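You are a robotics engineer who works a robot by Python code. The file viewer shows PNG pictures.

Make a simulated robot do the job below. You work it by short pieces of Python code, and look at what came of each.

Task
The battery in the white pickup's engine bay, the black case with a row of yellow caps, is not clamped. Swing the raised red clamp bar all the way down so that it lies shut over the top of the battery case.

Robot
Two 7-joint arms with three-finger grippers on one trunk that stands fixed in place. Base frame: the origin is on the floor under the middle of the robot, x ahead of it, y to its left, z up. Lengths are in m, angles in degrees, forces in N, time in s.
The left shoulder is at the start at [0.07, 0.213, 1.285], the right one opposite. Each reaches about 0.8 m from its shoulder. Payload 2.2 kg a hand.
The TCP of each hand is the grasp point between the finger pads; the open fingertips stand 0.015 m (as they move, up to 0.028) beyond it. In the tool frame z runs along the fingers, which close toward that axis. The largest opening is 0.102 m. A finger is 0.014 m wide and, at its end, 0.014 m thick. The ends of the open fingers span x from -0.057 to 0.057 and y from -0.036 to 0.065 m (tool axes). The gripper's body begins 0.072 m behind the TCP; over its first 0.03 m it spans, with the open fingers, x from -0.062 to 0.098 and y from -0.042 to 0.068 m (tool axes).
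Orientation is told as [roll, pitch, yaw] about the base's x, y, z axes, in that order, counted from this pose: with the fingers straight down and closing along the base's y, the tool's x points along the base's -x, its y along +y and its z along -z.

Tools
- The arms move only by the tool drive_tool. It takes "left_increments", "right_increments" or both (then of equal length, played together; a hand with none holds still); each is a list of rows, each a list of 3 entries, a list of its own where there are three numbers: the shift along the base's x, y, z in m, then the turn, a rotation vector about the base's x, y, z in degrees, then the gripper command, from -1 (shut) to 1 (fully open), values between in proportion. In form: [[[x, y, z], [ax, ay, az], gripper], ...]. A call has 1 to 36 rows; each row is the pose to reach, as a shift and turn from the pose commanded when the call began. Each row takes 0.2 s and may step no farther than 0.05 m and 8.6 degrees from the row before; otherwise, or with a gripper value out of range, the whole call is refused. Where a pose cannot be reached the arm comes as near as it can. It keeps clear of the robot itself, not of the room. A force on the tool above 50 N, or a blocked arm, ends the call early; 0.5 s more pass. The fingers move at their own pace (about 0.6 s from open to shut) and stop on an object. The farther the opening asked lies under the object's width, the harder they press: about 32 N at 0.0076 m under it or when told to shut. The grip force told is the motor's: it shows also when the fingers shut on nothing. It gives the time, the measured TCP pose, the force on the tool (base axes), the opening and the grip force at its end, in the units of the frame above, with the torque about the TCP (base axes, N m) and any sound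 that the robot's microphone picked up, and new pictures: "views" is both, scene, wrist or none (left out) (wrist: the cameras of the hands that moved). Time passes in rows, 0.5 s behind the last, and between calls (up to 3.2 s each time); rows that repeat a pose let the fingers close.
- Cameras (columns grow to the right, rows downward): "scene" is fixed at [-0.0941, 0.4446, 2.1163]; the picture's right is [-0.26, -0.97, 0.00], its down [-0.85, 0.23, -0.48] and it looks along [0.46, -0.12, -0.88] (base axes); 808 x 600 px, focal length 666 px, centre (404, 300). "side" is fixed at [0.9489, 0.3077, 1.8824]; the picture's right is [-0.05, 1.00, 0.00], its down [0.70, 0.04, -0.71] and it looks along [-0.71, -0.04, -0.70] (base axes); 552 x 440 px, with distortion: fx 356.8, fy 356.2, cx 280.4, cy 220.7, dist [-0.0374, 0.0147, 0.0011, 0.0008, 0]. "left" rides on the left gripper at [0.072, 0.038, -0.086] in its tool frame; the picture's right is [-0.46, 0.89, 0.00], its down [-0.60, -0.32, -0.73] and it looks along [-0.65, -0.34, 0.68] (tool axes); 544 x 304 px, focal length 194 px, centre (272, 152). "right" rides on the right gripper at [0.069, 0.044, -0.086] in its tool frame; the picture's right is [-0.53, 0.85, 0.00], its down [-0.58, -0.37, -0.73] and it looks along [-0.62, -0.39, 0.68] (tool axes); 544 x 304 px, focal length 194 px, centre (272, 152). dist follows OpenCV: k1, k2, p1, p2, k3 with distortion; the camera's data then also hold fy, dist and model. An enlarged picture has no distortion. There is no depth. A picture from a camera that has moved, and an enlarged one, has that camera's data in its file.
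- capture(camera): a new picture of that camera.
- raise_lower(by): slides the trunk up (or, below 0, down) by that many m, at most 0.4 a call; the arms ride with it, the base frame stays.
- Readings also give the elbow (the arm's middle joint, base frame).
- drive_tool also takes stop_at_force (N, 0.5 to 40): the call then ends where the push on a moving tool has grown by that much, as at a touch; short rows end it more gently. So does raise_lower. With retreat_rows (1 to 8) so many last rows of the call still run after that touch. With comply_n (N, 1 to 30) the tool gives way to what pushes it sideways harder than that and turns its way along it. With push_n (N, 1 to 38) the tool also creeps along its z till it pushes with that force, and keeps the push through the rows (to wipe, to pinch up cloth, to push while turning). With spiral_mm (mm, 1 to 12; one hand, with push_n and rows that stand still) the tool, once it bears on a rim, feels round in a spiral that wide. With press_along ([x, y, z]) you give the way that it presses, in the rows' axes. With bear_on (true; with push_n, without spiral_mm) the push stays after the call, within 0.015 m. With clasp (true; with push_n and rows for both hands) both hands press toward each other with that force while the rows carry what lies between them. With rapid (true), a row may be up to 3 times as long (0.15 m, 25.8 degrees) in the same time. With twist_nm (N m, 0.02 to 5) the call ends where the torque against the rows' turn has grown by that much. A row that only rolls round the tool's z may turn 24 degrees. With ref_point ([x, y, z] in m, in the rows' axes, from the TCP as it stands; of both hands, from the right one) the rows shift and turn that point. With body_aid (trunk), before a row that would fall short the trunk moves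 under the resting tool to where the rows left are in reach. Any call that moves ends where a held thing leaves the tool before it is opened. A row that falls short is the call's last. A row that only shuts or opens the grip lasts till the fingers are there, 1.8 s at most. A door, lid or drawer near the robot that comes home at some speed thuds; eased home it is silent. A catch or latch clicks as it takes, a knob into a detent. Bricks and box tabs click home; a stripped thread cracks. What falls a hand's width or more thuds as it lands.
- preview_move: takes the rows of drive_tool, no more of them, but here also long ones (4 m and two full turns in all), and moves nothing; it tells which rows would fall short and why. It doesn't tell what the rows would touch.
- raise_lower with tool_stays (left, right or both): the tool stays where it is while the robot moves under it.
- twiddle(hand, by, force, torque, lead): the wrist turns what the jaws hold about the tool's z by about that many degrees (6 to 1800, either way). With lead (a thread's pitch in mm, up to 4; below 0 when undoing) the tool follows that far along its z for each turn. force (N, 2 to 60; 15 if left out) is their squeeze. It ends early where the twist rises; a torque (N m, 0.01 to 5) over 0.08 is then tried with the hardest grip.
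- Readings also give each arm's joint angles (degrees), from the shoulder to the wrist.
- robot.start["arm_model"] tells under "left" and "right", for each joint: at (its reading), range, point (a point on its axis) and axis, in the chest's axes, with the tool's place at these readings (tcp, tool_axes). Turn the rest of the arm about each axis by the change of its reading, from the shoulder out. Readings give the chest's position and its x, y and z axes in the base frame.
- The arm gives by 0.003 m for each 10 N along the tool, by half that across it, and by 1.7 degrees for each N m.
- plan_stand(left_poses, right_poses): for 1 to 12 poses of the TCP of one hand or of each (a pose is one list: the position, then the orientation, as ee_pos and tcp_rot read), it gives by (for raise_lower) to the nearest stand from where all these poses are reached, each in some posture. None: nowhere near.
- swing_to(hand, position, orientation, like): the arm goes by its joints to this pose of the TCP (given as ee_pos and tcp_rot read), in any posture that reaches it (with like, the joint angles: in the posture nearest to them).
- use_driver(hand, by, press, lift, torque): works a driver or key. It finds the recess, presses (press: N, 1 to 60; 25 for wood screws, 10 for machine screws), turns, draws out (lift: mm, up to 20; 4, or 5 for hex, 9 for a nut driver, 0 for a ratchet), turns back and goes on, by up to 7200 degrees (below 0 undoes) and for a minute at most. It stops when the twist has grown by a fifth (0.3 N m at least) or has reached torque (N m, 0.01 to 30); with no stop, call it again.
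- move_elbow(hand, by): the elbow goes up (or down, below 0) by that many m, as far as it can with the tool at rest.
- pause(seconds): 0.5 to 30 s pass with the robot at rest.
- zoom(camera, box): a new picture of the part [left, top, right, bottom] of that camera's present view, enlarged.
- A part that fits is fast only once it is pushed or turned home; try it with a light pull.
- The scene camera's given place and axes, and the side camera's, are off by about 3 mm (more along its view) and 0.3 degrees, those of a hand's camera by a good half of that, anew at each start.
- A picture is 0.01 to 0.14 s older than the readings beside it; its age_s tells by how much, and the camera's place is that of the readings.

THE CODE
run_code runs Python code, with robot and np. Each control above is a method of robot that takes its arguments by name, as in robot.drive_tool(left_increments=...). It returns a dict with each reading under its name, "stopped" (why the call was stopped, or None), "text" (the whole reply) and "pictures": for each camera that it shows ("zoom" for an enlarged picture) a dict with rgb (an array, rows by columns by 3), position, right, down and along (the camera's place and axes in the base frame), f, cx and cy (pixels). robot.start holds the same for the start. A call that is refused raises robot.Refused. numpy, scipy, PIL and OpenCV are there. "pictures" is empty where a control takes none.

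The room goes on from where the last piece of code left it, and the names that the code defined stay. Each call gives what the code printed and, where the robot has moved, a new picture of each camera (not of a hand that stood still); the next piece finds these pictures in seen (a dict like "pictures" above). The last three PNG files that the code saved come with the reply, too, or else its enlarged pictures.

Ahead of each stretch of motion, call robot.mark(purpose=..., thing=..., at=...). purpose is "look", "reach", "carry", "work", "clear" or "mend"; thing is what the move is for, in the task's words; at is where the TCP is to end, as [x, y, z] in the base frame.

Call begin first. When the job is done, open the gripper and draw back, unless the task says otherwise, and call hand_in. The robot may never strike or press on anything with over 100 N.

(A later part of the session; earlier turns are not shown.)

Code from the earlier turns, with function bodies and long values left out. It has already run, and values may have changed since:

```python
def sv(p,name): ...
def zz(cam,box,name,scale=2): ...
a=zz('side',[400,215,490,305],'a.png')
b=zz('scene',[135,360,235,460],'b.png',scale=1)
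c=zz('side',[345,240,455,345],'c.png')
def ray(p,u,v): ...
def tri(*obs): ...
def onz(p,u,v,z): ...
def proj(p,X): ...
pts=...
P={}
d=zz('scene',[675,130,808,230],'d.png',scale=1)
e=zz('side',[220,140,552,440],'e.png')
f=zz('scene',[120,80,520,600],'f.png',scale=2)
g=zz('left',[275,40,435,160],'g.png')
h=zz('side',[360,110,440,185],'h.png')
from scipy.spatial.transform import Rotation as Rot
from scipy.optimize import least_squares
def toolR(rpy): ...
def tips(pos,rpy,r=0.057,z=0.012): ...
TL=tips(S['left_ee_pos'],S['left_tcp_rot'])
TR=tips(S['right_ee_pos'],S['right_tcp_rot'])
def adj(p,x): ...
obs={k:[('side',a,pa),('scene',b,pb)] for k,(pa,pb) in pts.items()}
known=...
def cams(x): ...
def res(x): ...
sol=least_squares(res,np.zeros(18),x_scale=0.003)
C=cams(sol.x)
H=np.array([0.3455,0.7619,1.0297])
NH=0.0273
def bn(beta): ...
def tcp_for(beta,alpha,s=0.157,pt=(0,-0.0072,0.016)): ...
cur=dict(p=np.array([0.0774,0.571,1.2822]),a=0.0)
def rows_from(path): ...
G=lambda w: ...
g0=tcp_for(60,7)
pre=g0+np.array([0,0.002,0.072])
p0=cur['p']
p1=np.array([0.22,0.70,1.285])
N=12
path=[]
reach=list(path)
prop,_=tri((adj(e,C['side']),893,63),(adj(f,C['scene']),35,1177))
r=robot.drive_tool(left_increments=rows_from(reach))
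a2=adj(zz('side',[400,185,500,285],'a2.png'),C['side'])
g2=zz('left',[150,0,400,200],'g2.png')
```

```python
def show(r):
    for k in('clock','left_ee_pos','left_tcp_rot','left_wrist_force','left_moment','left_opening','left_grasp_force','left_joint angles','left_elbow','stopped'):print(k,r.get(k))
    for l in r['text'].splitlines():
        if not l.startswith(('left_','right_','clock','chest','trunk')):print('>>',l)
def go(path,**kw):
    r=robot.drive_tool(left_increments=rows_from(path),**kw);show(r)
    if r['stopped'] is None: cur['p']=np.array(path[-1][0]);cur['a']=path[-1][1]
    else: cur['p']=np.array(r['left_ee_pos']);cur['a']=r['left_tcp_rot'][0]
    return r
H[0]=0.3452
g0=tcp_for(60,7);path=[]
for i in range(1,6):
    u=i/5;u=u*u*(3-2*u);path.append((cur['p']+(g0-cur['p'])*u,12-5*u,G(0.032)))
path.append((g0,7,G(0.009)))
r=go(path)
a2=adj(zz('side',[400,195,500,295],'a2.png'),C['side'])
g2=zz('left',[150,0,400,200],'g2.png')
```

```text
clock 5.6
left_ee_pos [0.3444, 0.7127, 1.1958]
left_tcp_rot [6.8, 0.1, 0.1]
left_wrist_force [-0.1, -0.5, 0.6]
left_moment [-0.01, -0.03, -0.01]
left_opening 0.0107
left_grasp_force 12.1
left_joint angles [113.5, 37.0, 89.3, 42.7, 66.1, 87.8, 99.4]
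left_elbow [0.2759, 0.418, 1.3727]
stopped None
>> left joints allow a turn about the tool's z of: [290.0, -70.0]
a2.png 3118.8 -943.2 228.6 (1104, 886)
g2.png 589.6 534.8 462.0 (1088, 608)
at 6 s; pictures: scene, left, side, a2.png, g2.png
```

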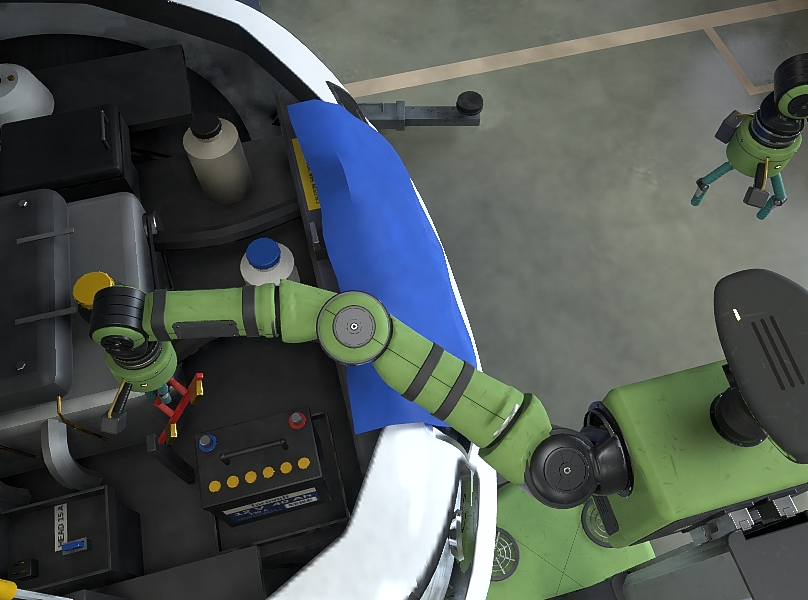

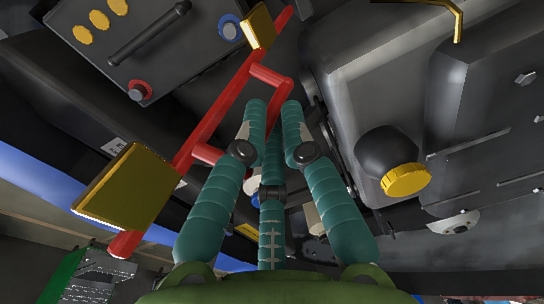

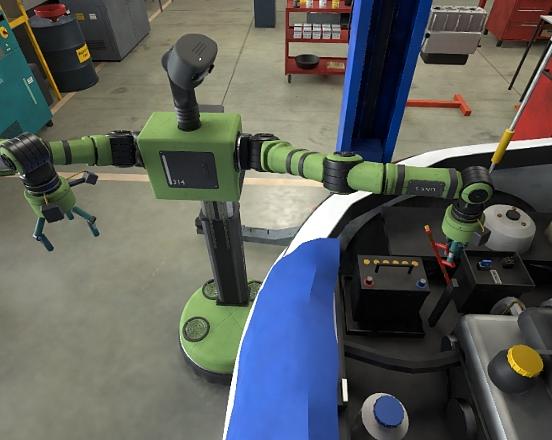

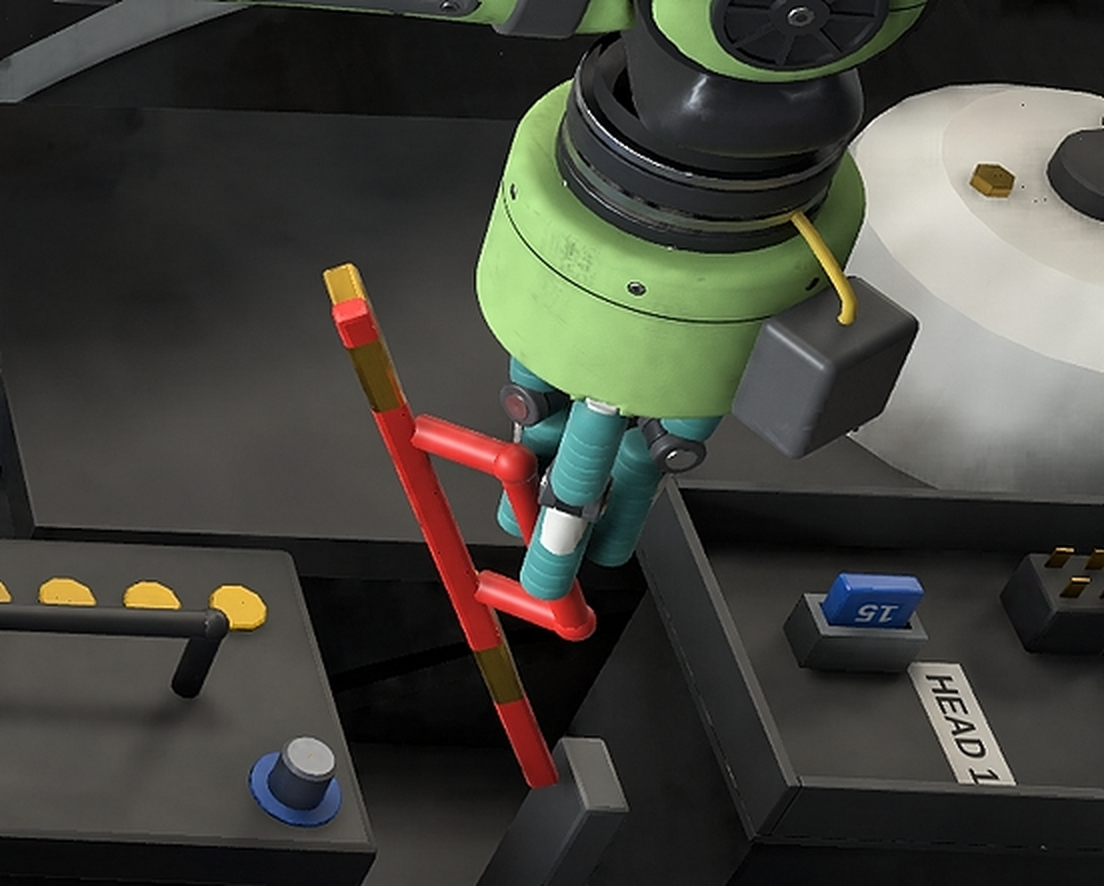

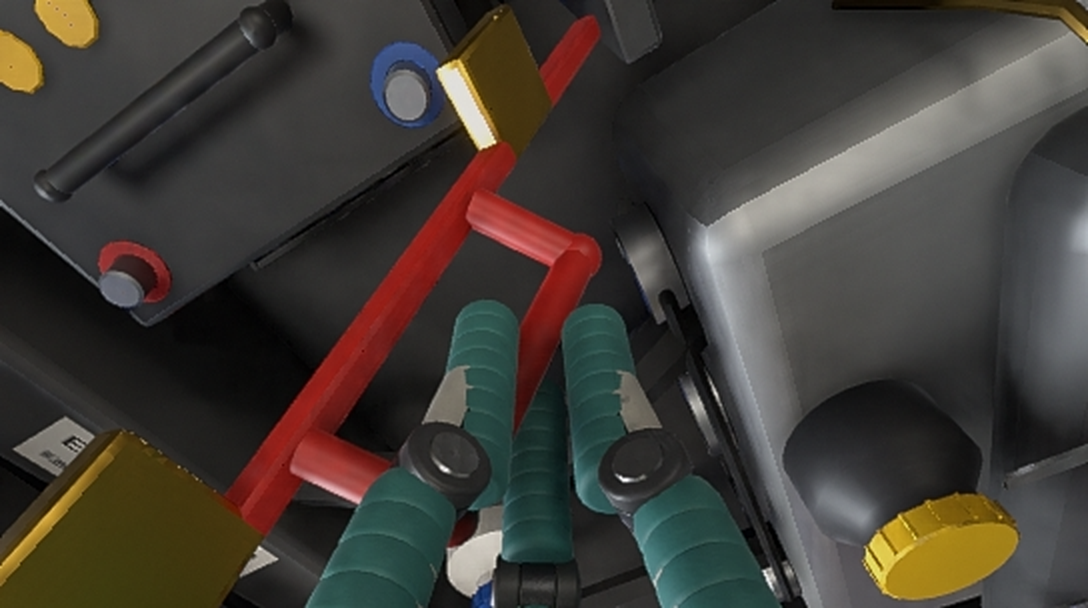

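```python
al=lambda be:7+(60-be)/60*39
robot.mark(purpose='work',thing='red clamp bar',at=[float(v) for v in tcp_for(0,al(0))])
path=[(tcp_for(be,al(be)),al(be),G(0.009)) for be in np.arange(58.5,13,-1.5)]
r=go(path,stop_at_force=18)
a2=adj(zz('side',[345,210,465,315],'a2.png'),C['side'])
b2=adj(zz('scene',[135,370,345,510],'b2.png',scale=1),C['scene'])
```

```text
clock 12.4
left_ee_pos [0.3457, 0.6119, 1.1095]
left_tcp_rot [37.4, 0.0, -0.1]
left_wrist_force [1.7, 1.1, 2.0]
left_moment [0.24, -0.02, 0.01]
left_opening 0.0107
left_grasp_force 16.4
left_joint angles [101.5, -6.1, 101.7, 109.0, 92.6, 40.1, 73.3]
left_elbow [0.3675, 0.2061, 1.3384]
stopped None
>> left joints allow a turn about the tool's z of: [250.0, -90.0]
a2.png 2977.4 -495.4 90.6 (1104, 886)
b2.png 2563.5 1035.0 -238.7 (808, 600)
at 12 s; pictures: scene, left, side, a2.png, b2.png
```

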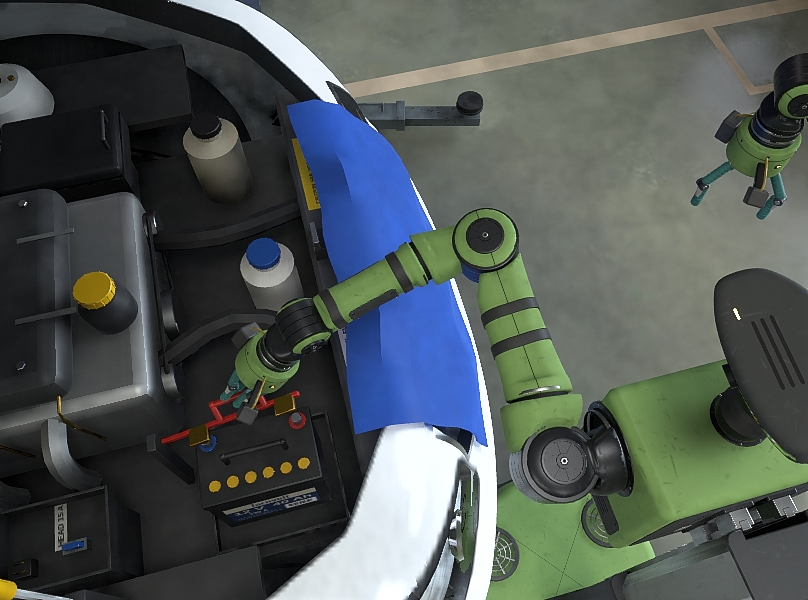

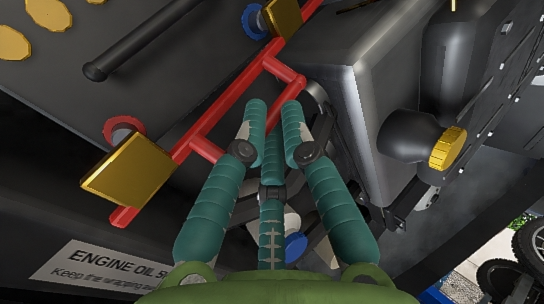

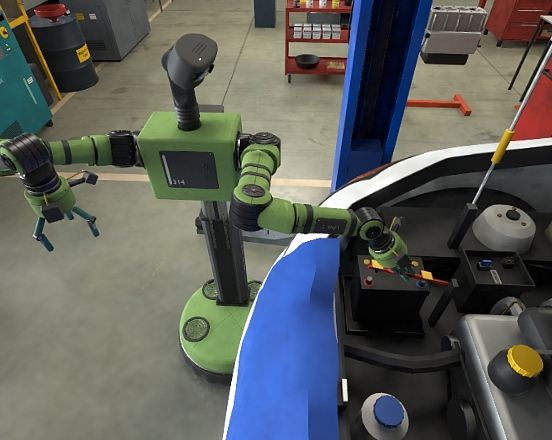

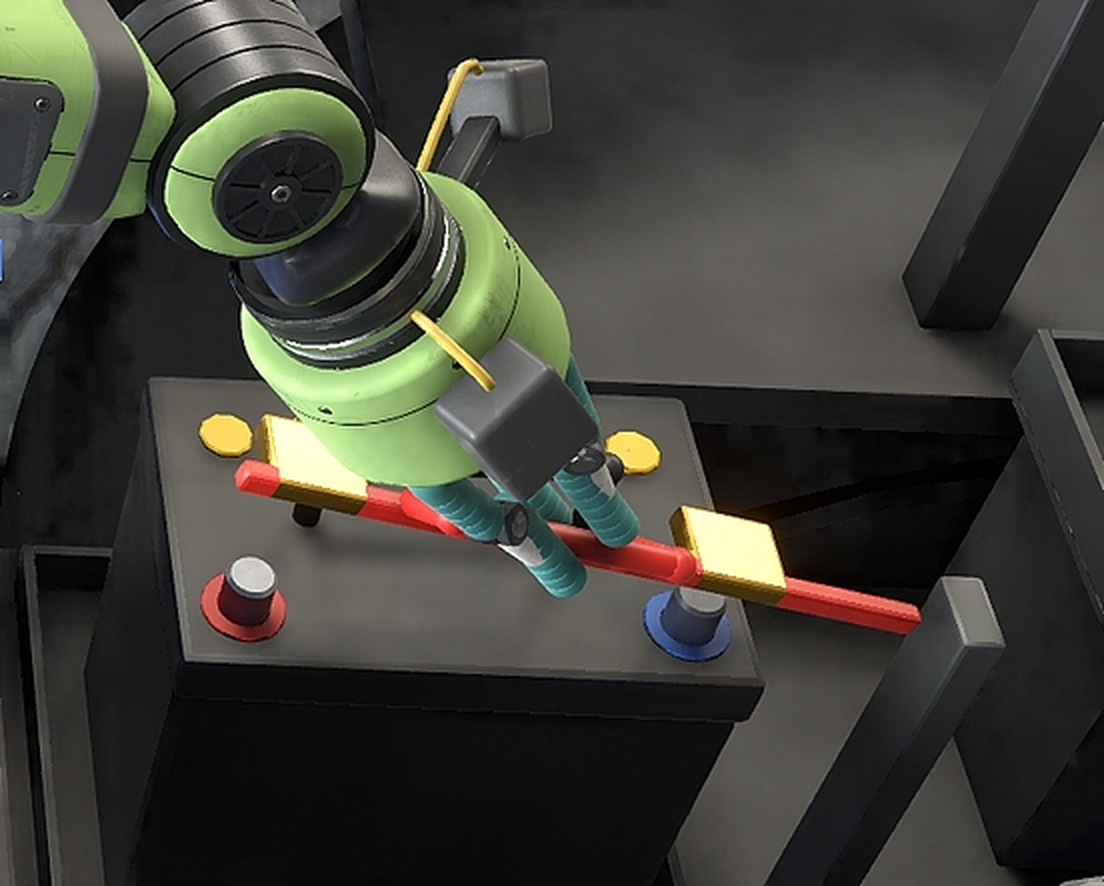

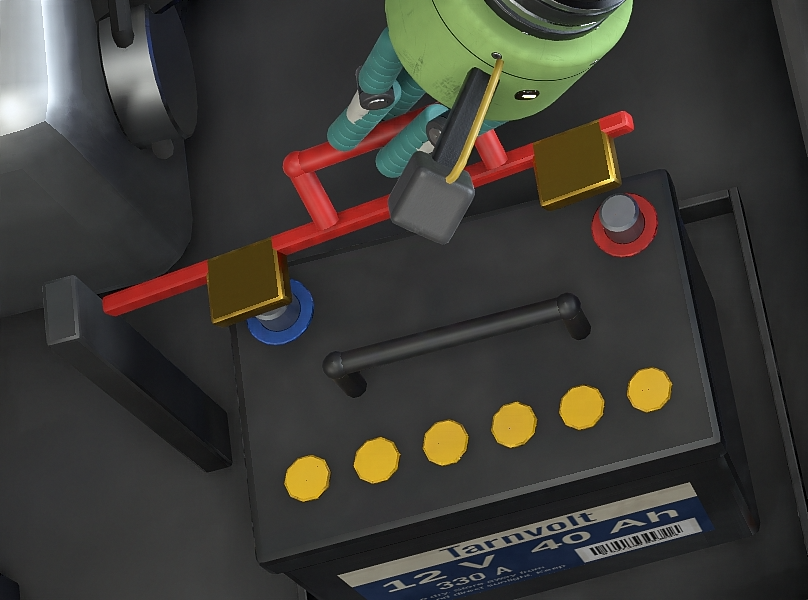

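```python
al2=lambda be:al(max(be,0))
path=[(tcp_for(be,al2(be)),al2(be),G(0.009)) for be in [12,10.5,9,7.5,6,4.7,3.5,2.5,1.7,1,0.4,-0.2,-0.8,-1.4,-2,-2.6,-3.2,-3.8]]
r=go(path,stop_at_force=10)
a2=adj(zz('side',[345,210,465,315],'a2.png'),C['side'])
b2=adj(zz('scene',[135,370,345,510],'b2.png',scale=1),C['scene'])
for be in(0,2):
    bb,nn=bn(be);t=np.array([0.3245,H[1],H[2]])+0.25*bb;print(be,proj(a2,t),proj(b2,t))
```

```text
clock 16.3
left_ee_pos [0.3437, 0.5954, 1.0686]
left_tcp_rot [46.7, 0.0, -0.1]
left_wrist_force [2.5, -2.3, 9.9]
left_moment [0.18, -0.03, -0.06]
left_opening 0.0107
left_grasp_force 16.6
left_joint angles [91.9, -12.8, 105.7, 113.8, 111.3, 30.2, 67.6]
left_elbow [0.3691, 0.1713, 1.2869]
stopped None
>> left joints allow a turn about the tool's z of: [310.0, -170.0]
a2.png 2977.4 -495.4 90.6 (1104, 886)
b2.png 2563.5 1035.0 -238.7 (808, 600)
0 [190.4435 586.8966] [666.1039 166.8593]
2 [194.9479 571.9748] [663.1694 160.2533]
at 16 s; pictures: scene, left, side, a2.png, b2.png
```

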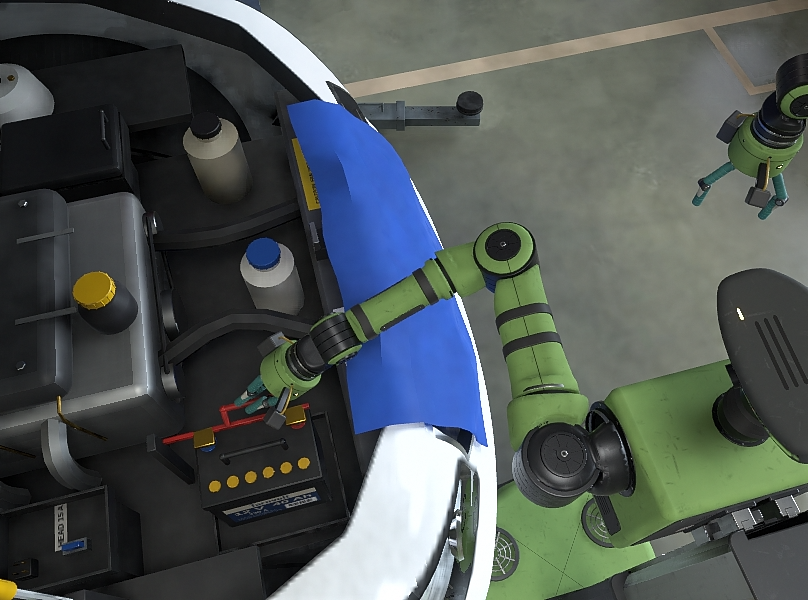

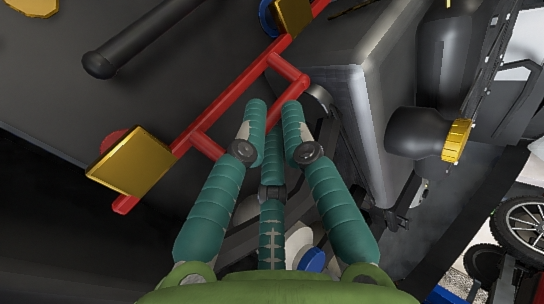

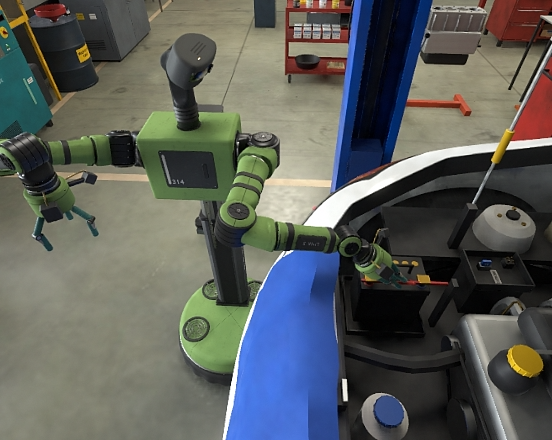

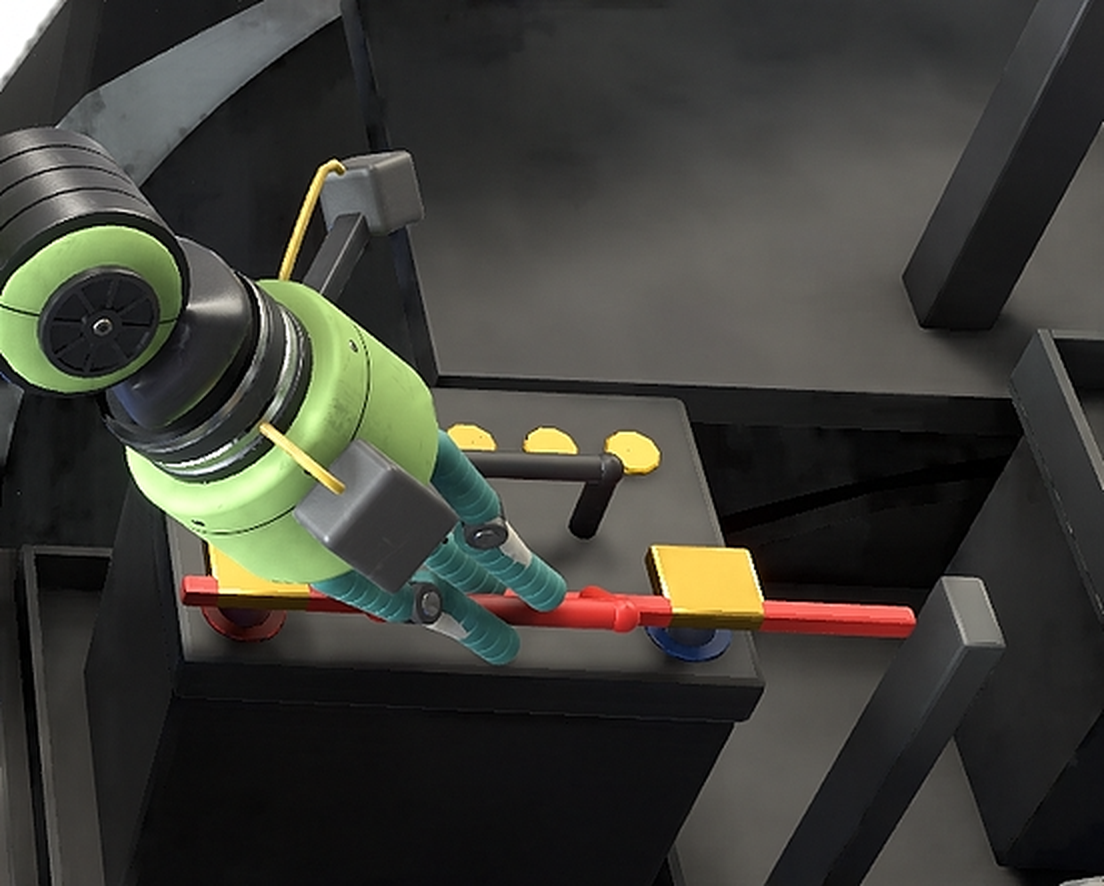

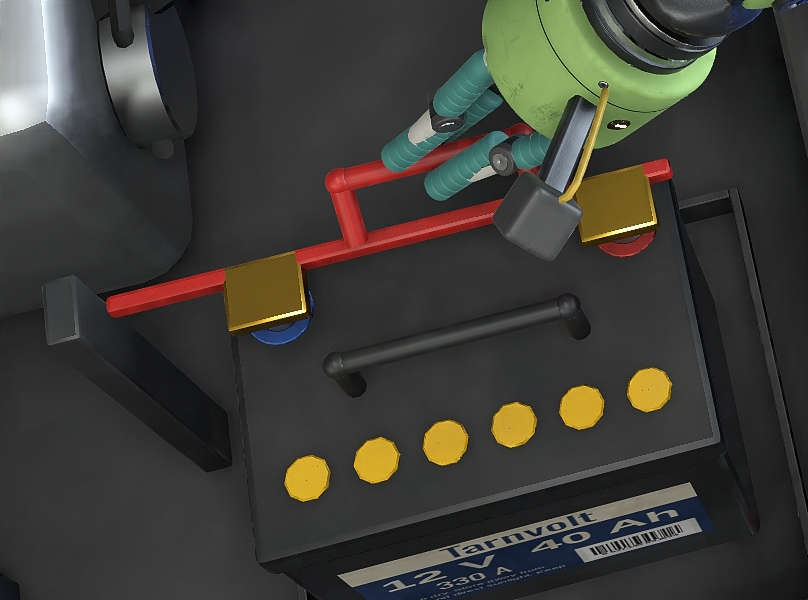

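```python
q=np.array([0.3445,0.5965,1.0690]);end=np.array([0.335,0.575,1.23])
robot.mark(purpose='clear',thing='red clamp bar',at=[float(v) for v in end])
path=[(q,46,G(0.009)),(q,46,G(0.024))]
N=8
for i in range(1,N+1):
    u=i/N;u=u*u*(3-2*u);path.append((q+(end-q)*u,46-26*u,G(0.024) if i<3 else min(1,G(0.024)+(i-2)*0.4)))
print(robot.preview_move(left_increments=rows_from(path))['text'])
r=go(path)
a2=adj(zz('side',[345,240,455,345],'a2.png'),C['side'])
b2=adj(zz('scene',[135,370,345,510],'b2.png',scale=1),C['scene'])
for be in(0,2):
    bb,nn=bn(be);t=np.array([0.3245,H[1],H[2]])+0.25*bb;print(be,proj(a2,t),proj(b2,t))
```

```text
every row is in reach
clock 19.3
left_ee_pos [0.3335, 0.5753, 1.2302]
left_tcp_rot [20.1, -0.2, 0.2]
left_wrist_force [0.0, 0.5, 0.5]
left_moment [0.03, 0.0, -0.03]
left_opening 0.0997
left_grasp_force 0.1
left_joint angles [117.8, -3.8, 88.9, 100.0, 64.5, 68.1, 83.6]
left_elbow [0.338, 0.2229, 1.4275]
stopped None
>> left joints allow a turn about the tool's z of: [320.0, -90.0]
a2.png 2972.8 -452.2 -161.4 (1104, 886)
b2.png 2563.5 1035.0 -238.7 (808, 600)
0 [232.5839 334.1299] [666.1039 166.8593]
2 [237.0814 319.2311] [663.1694 160.2533]
at 19 s; pictures: scene, left, side, a2.png, b2.png
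```

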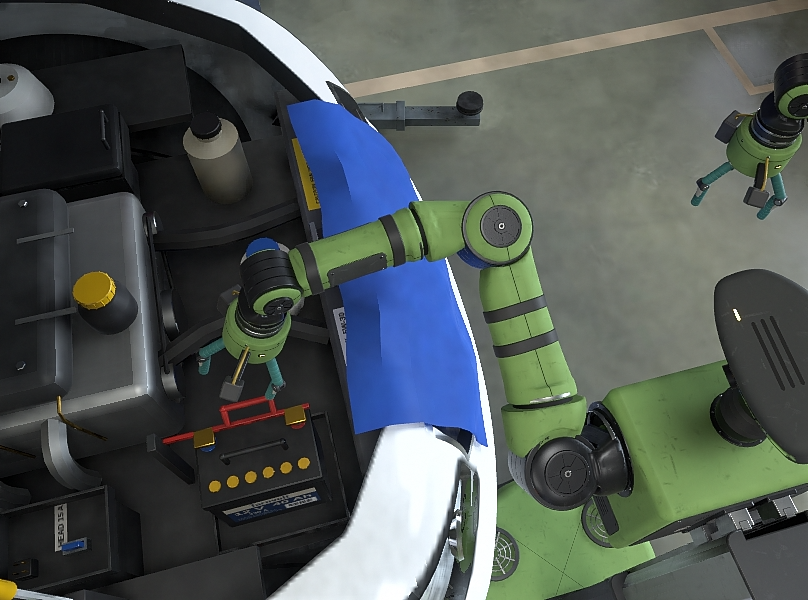

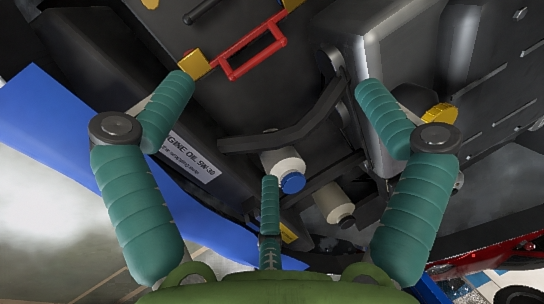

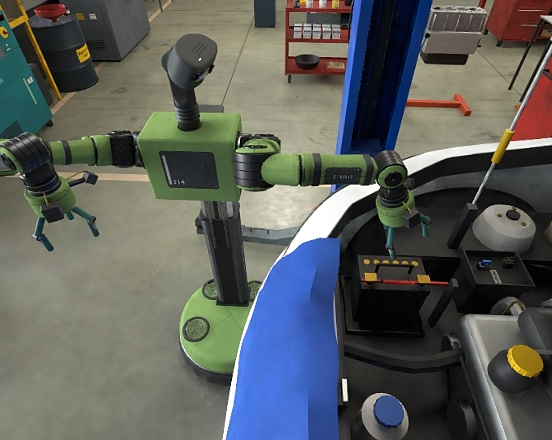

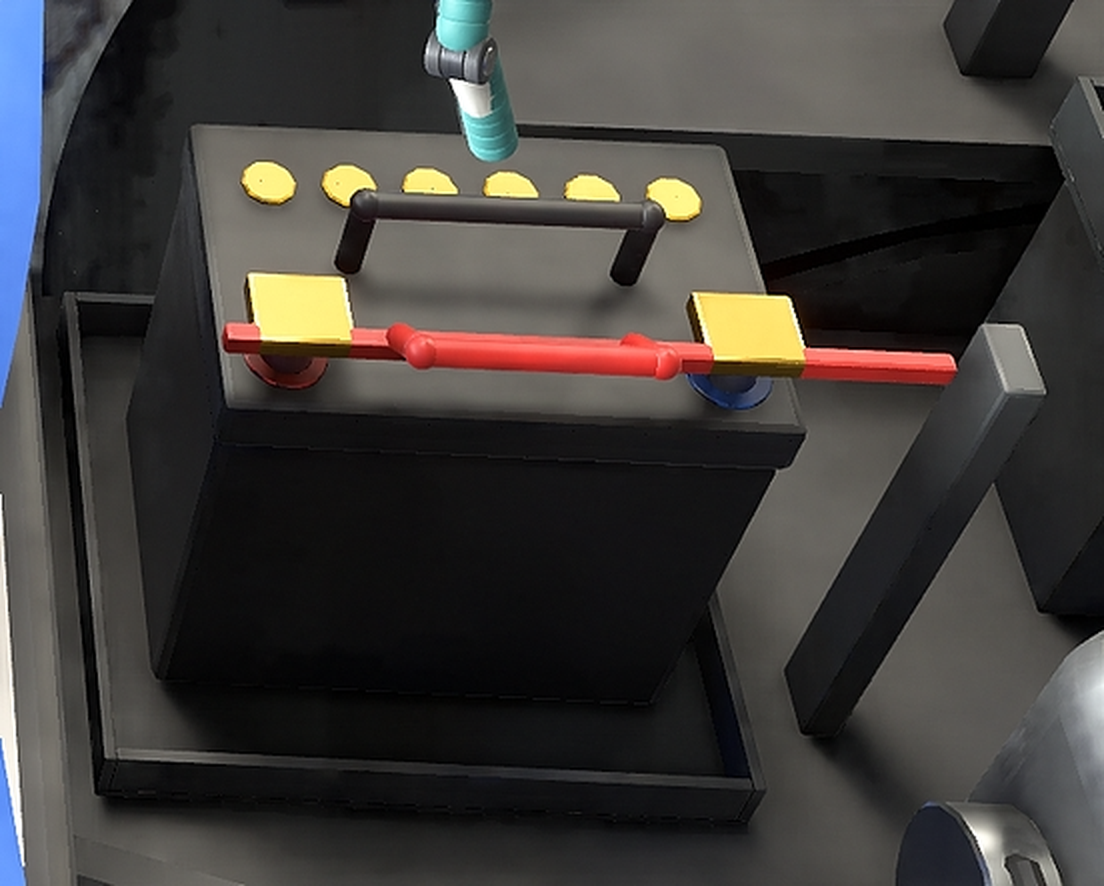

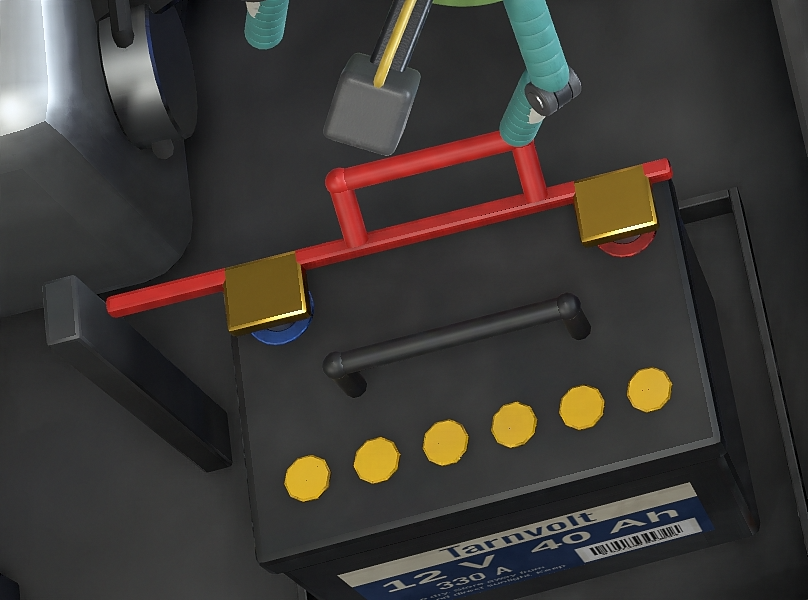

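Request:
hand_in()

```text
Handed in.
```

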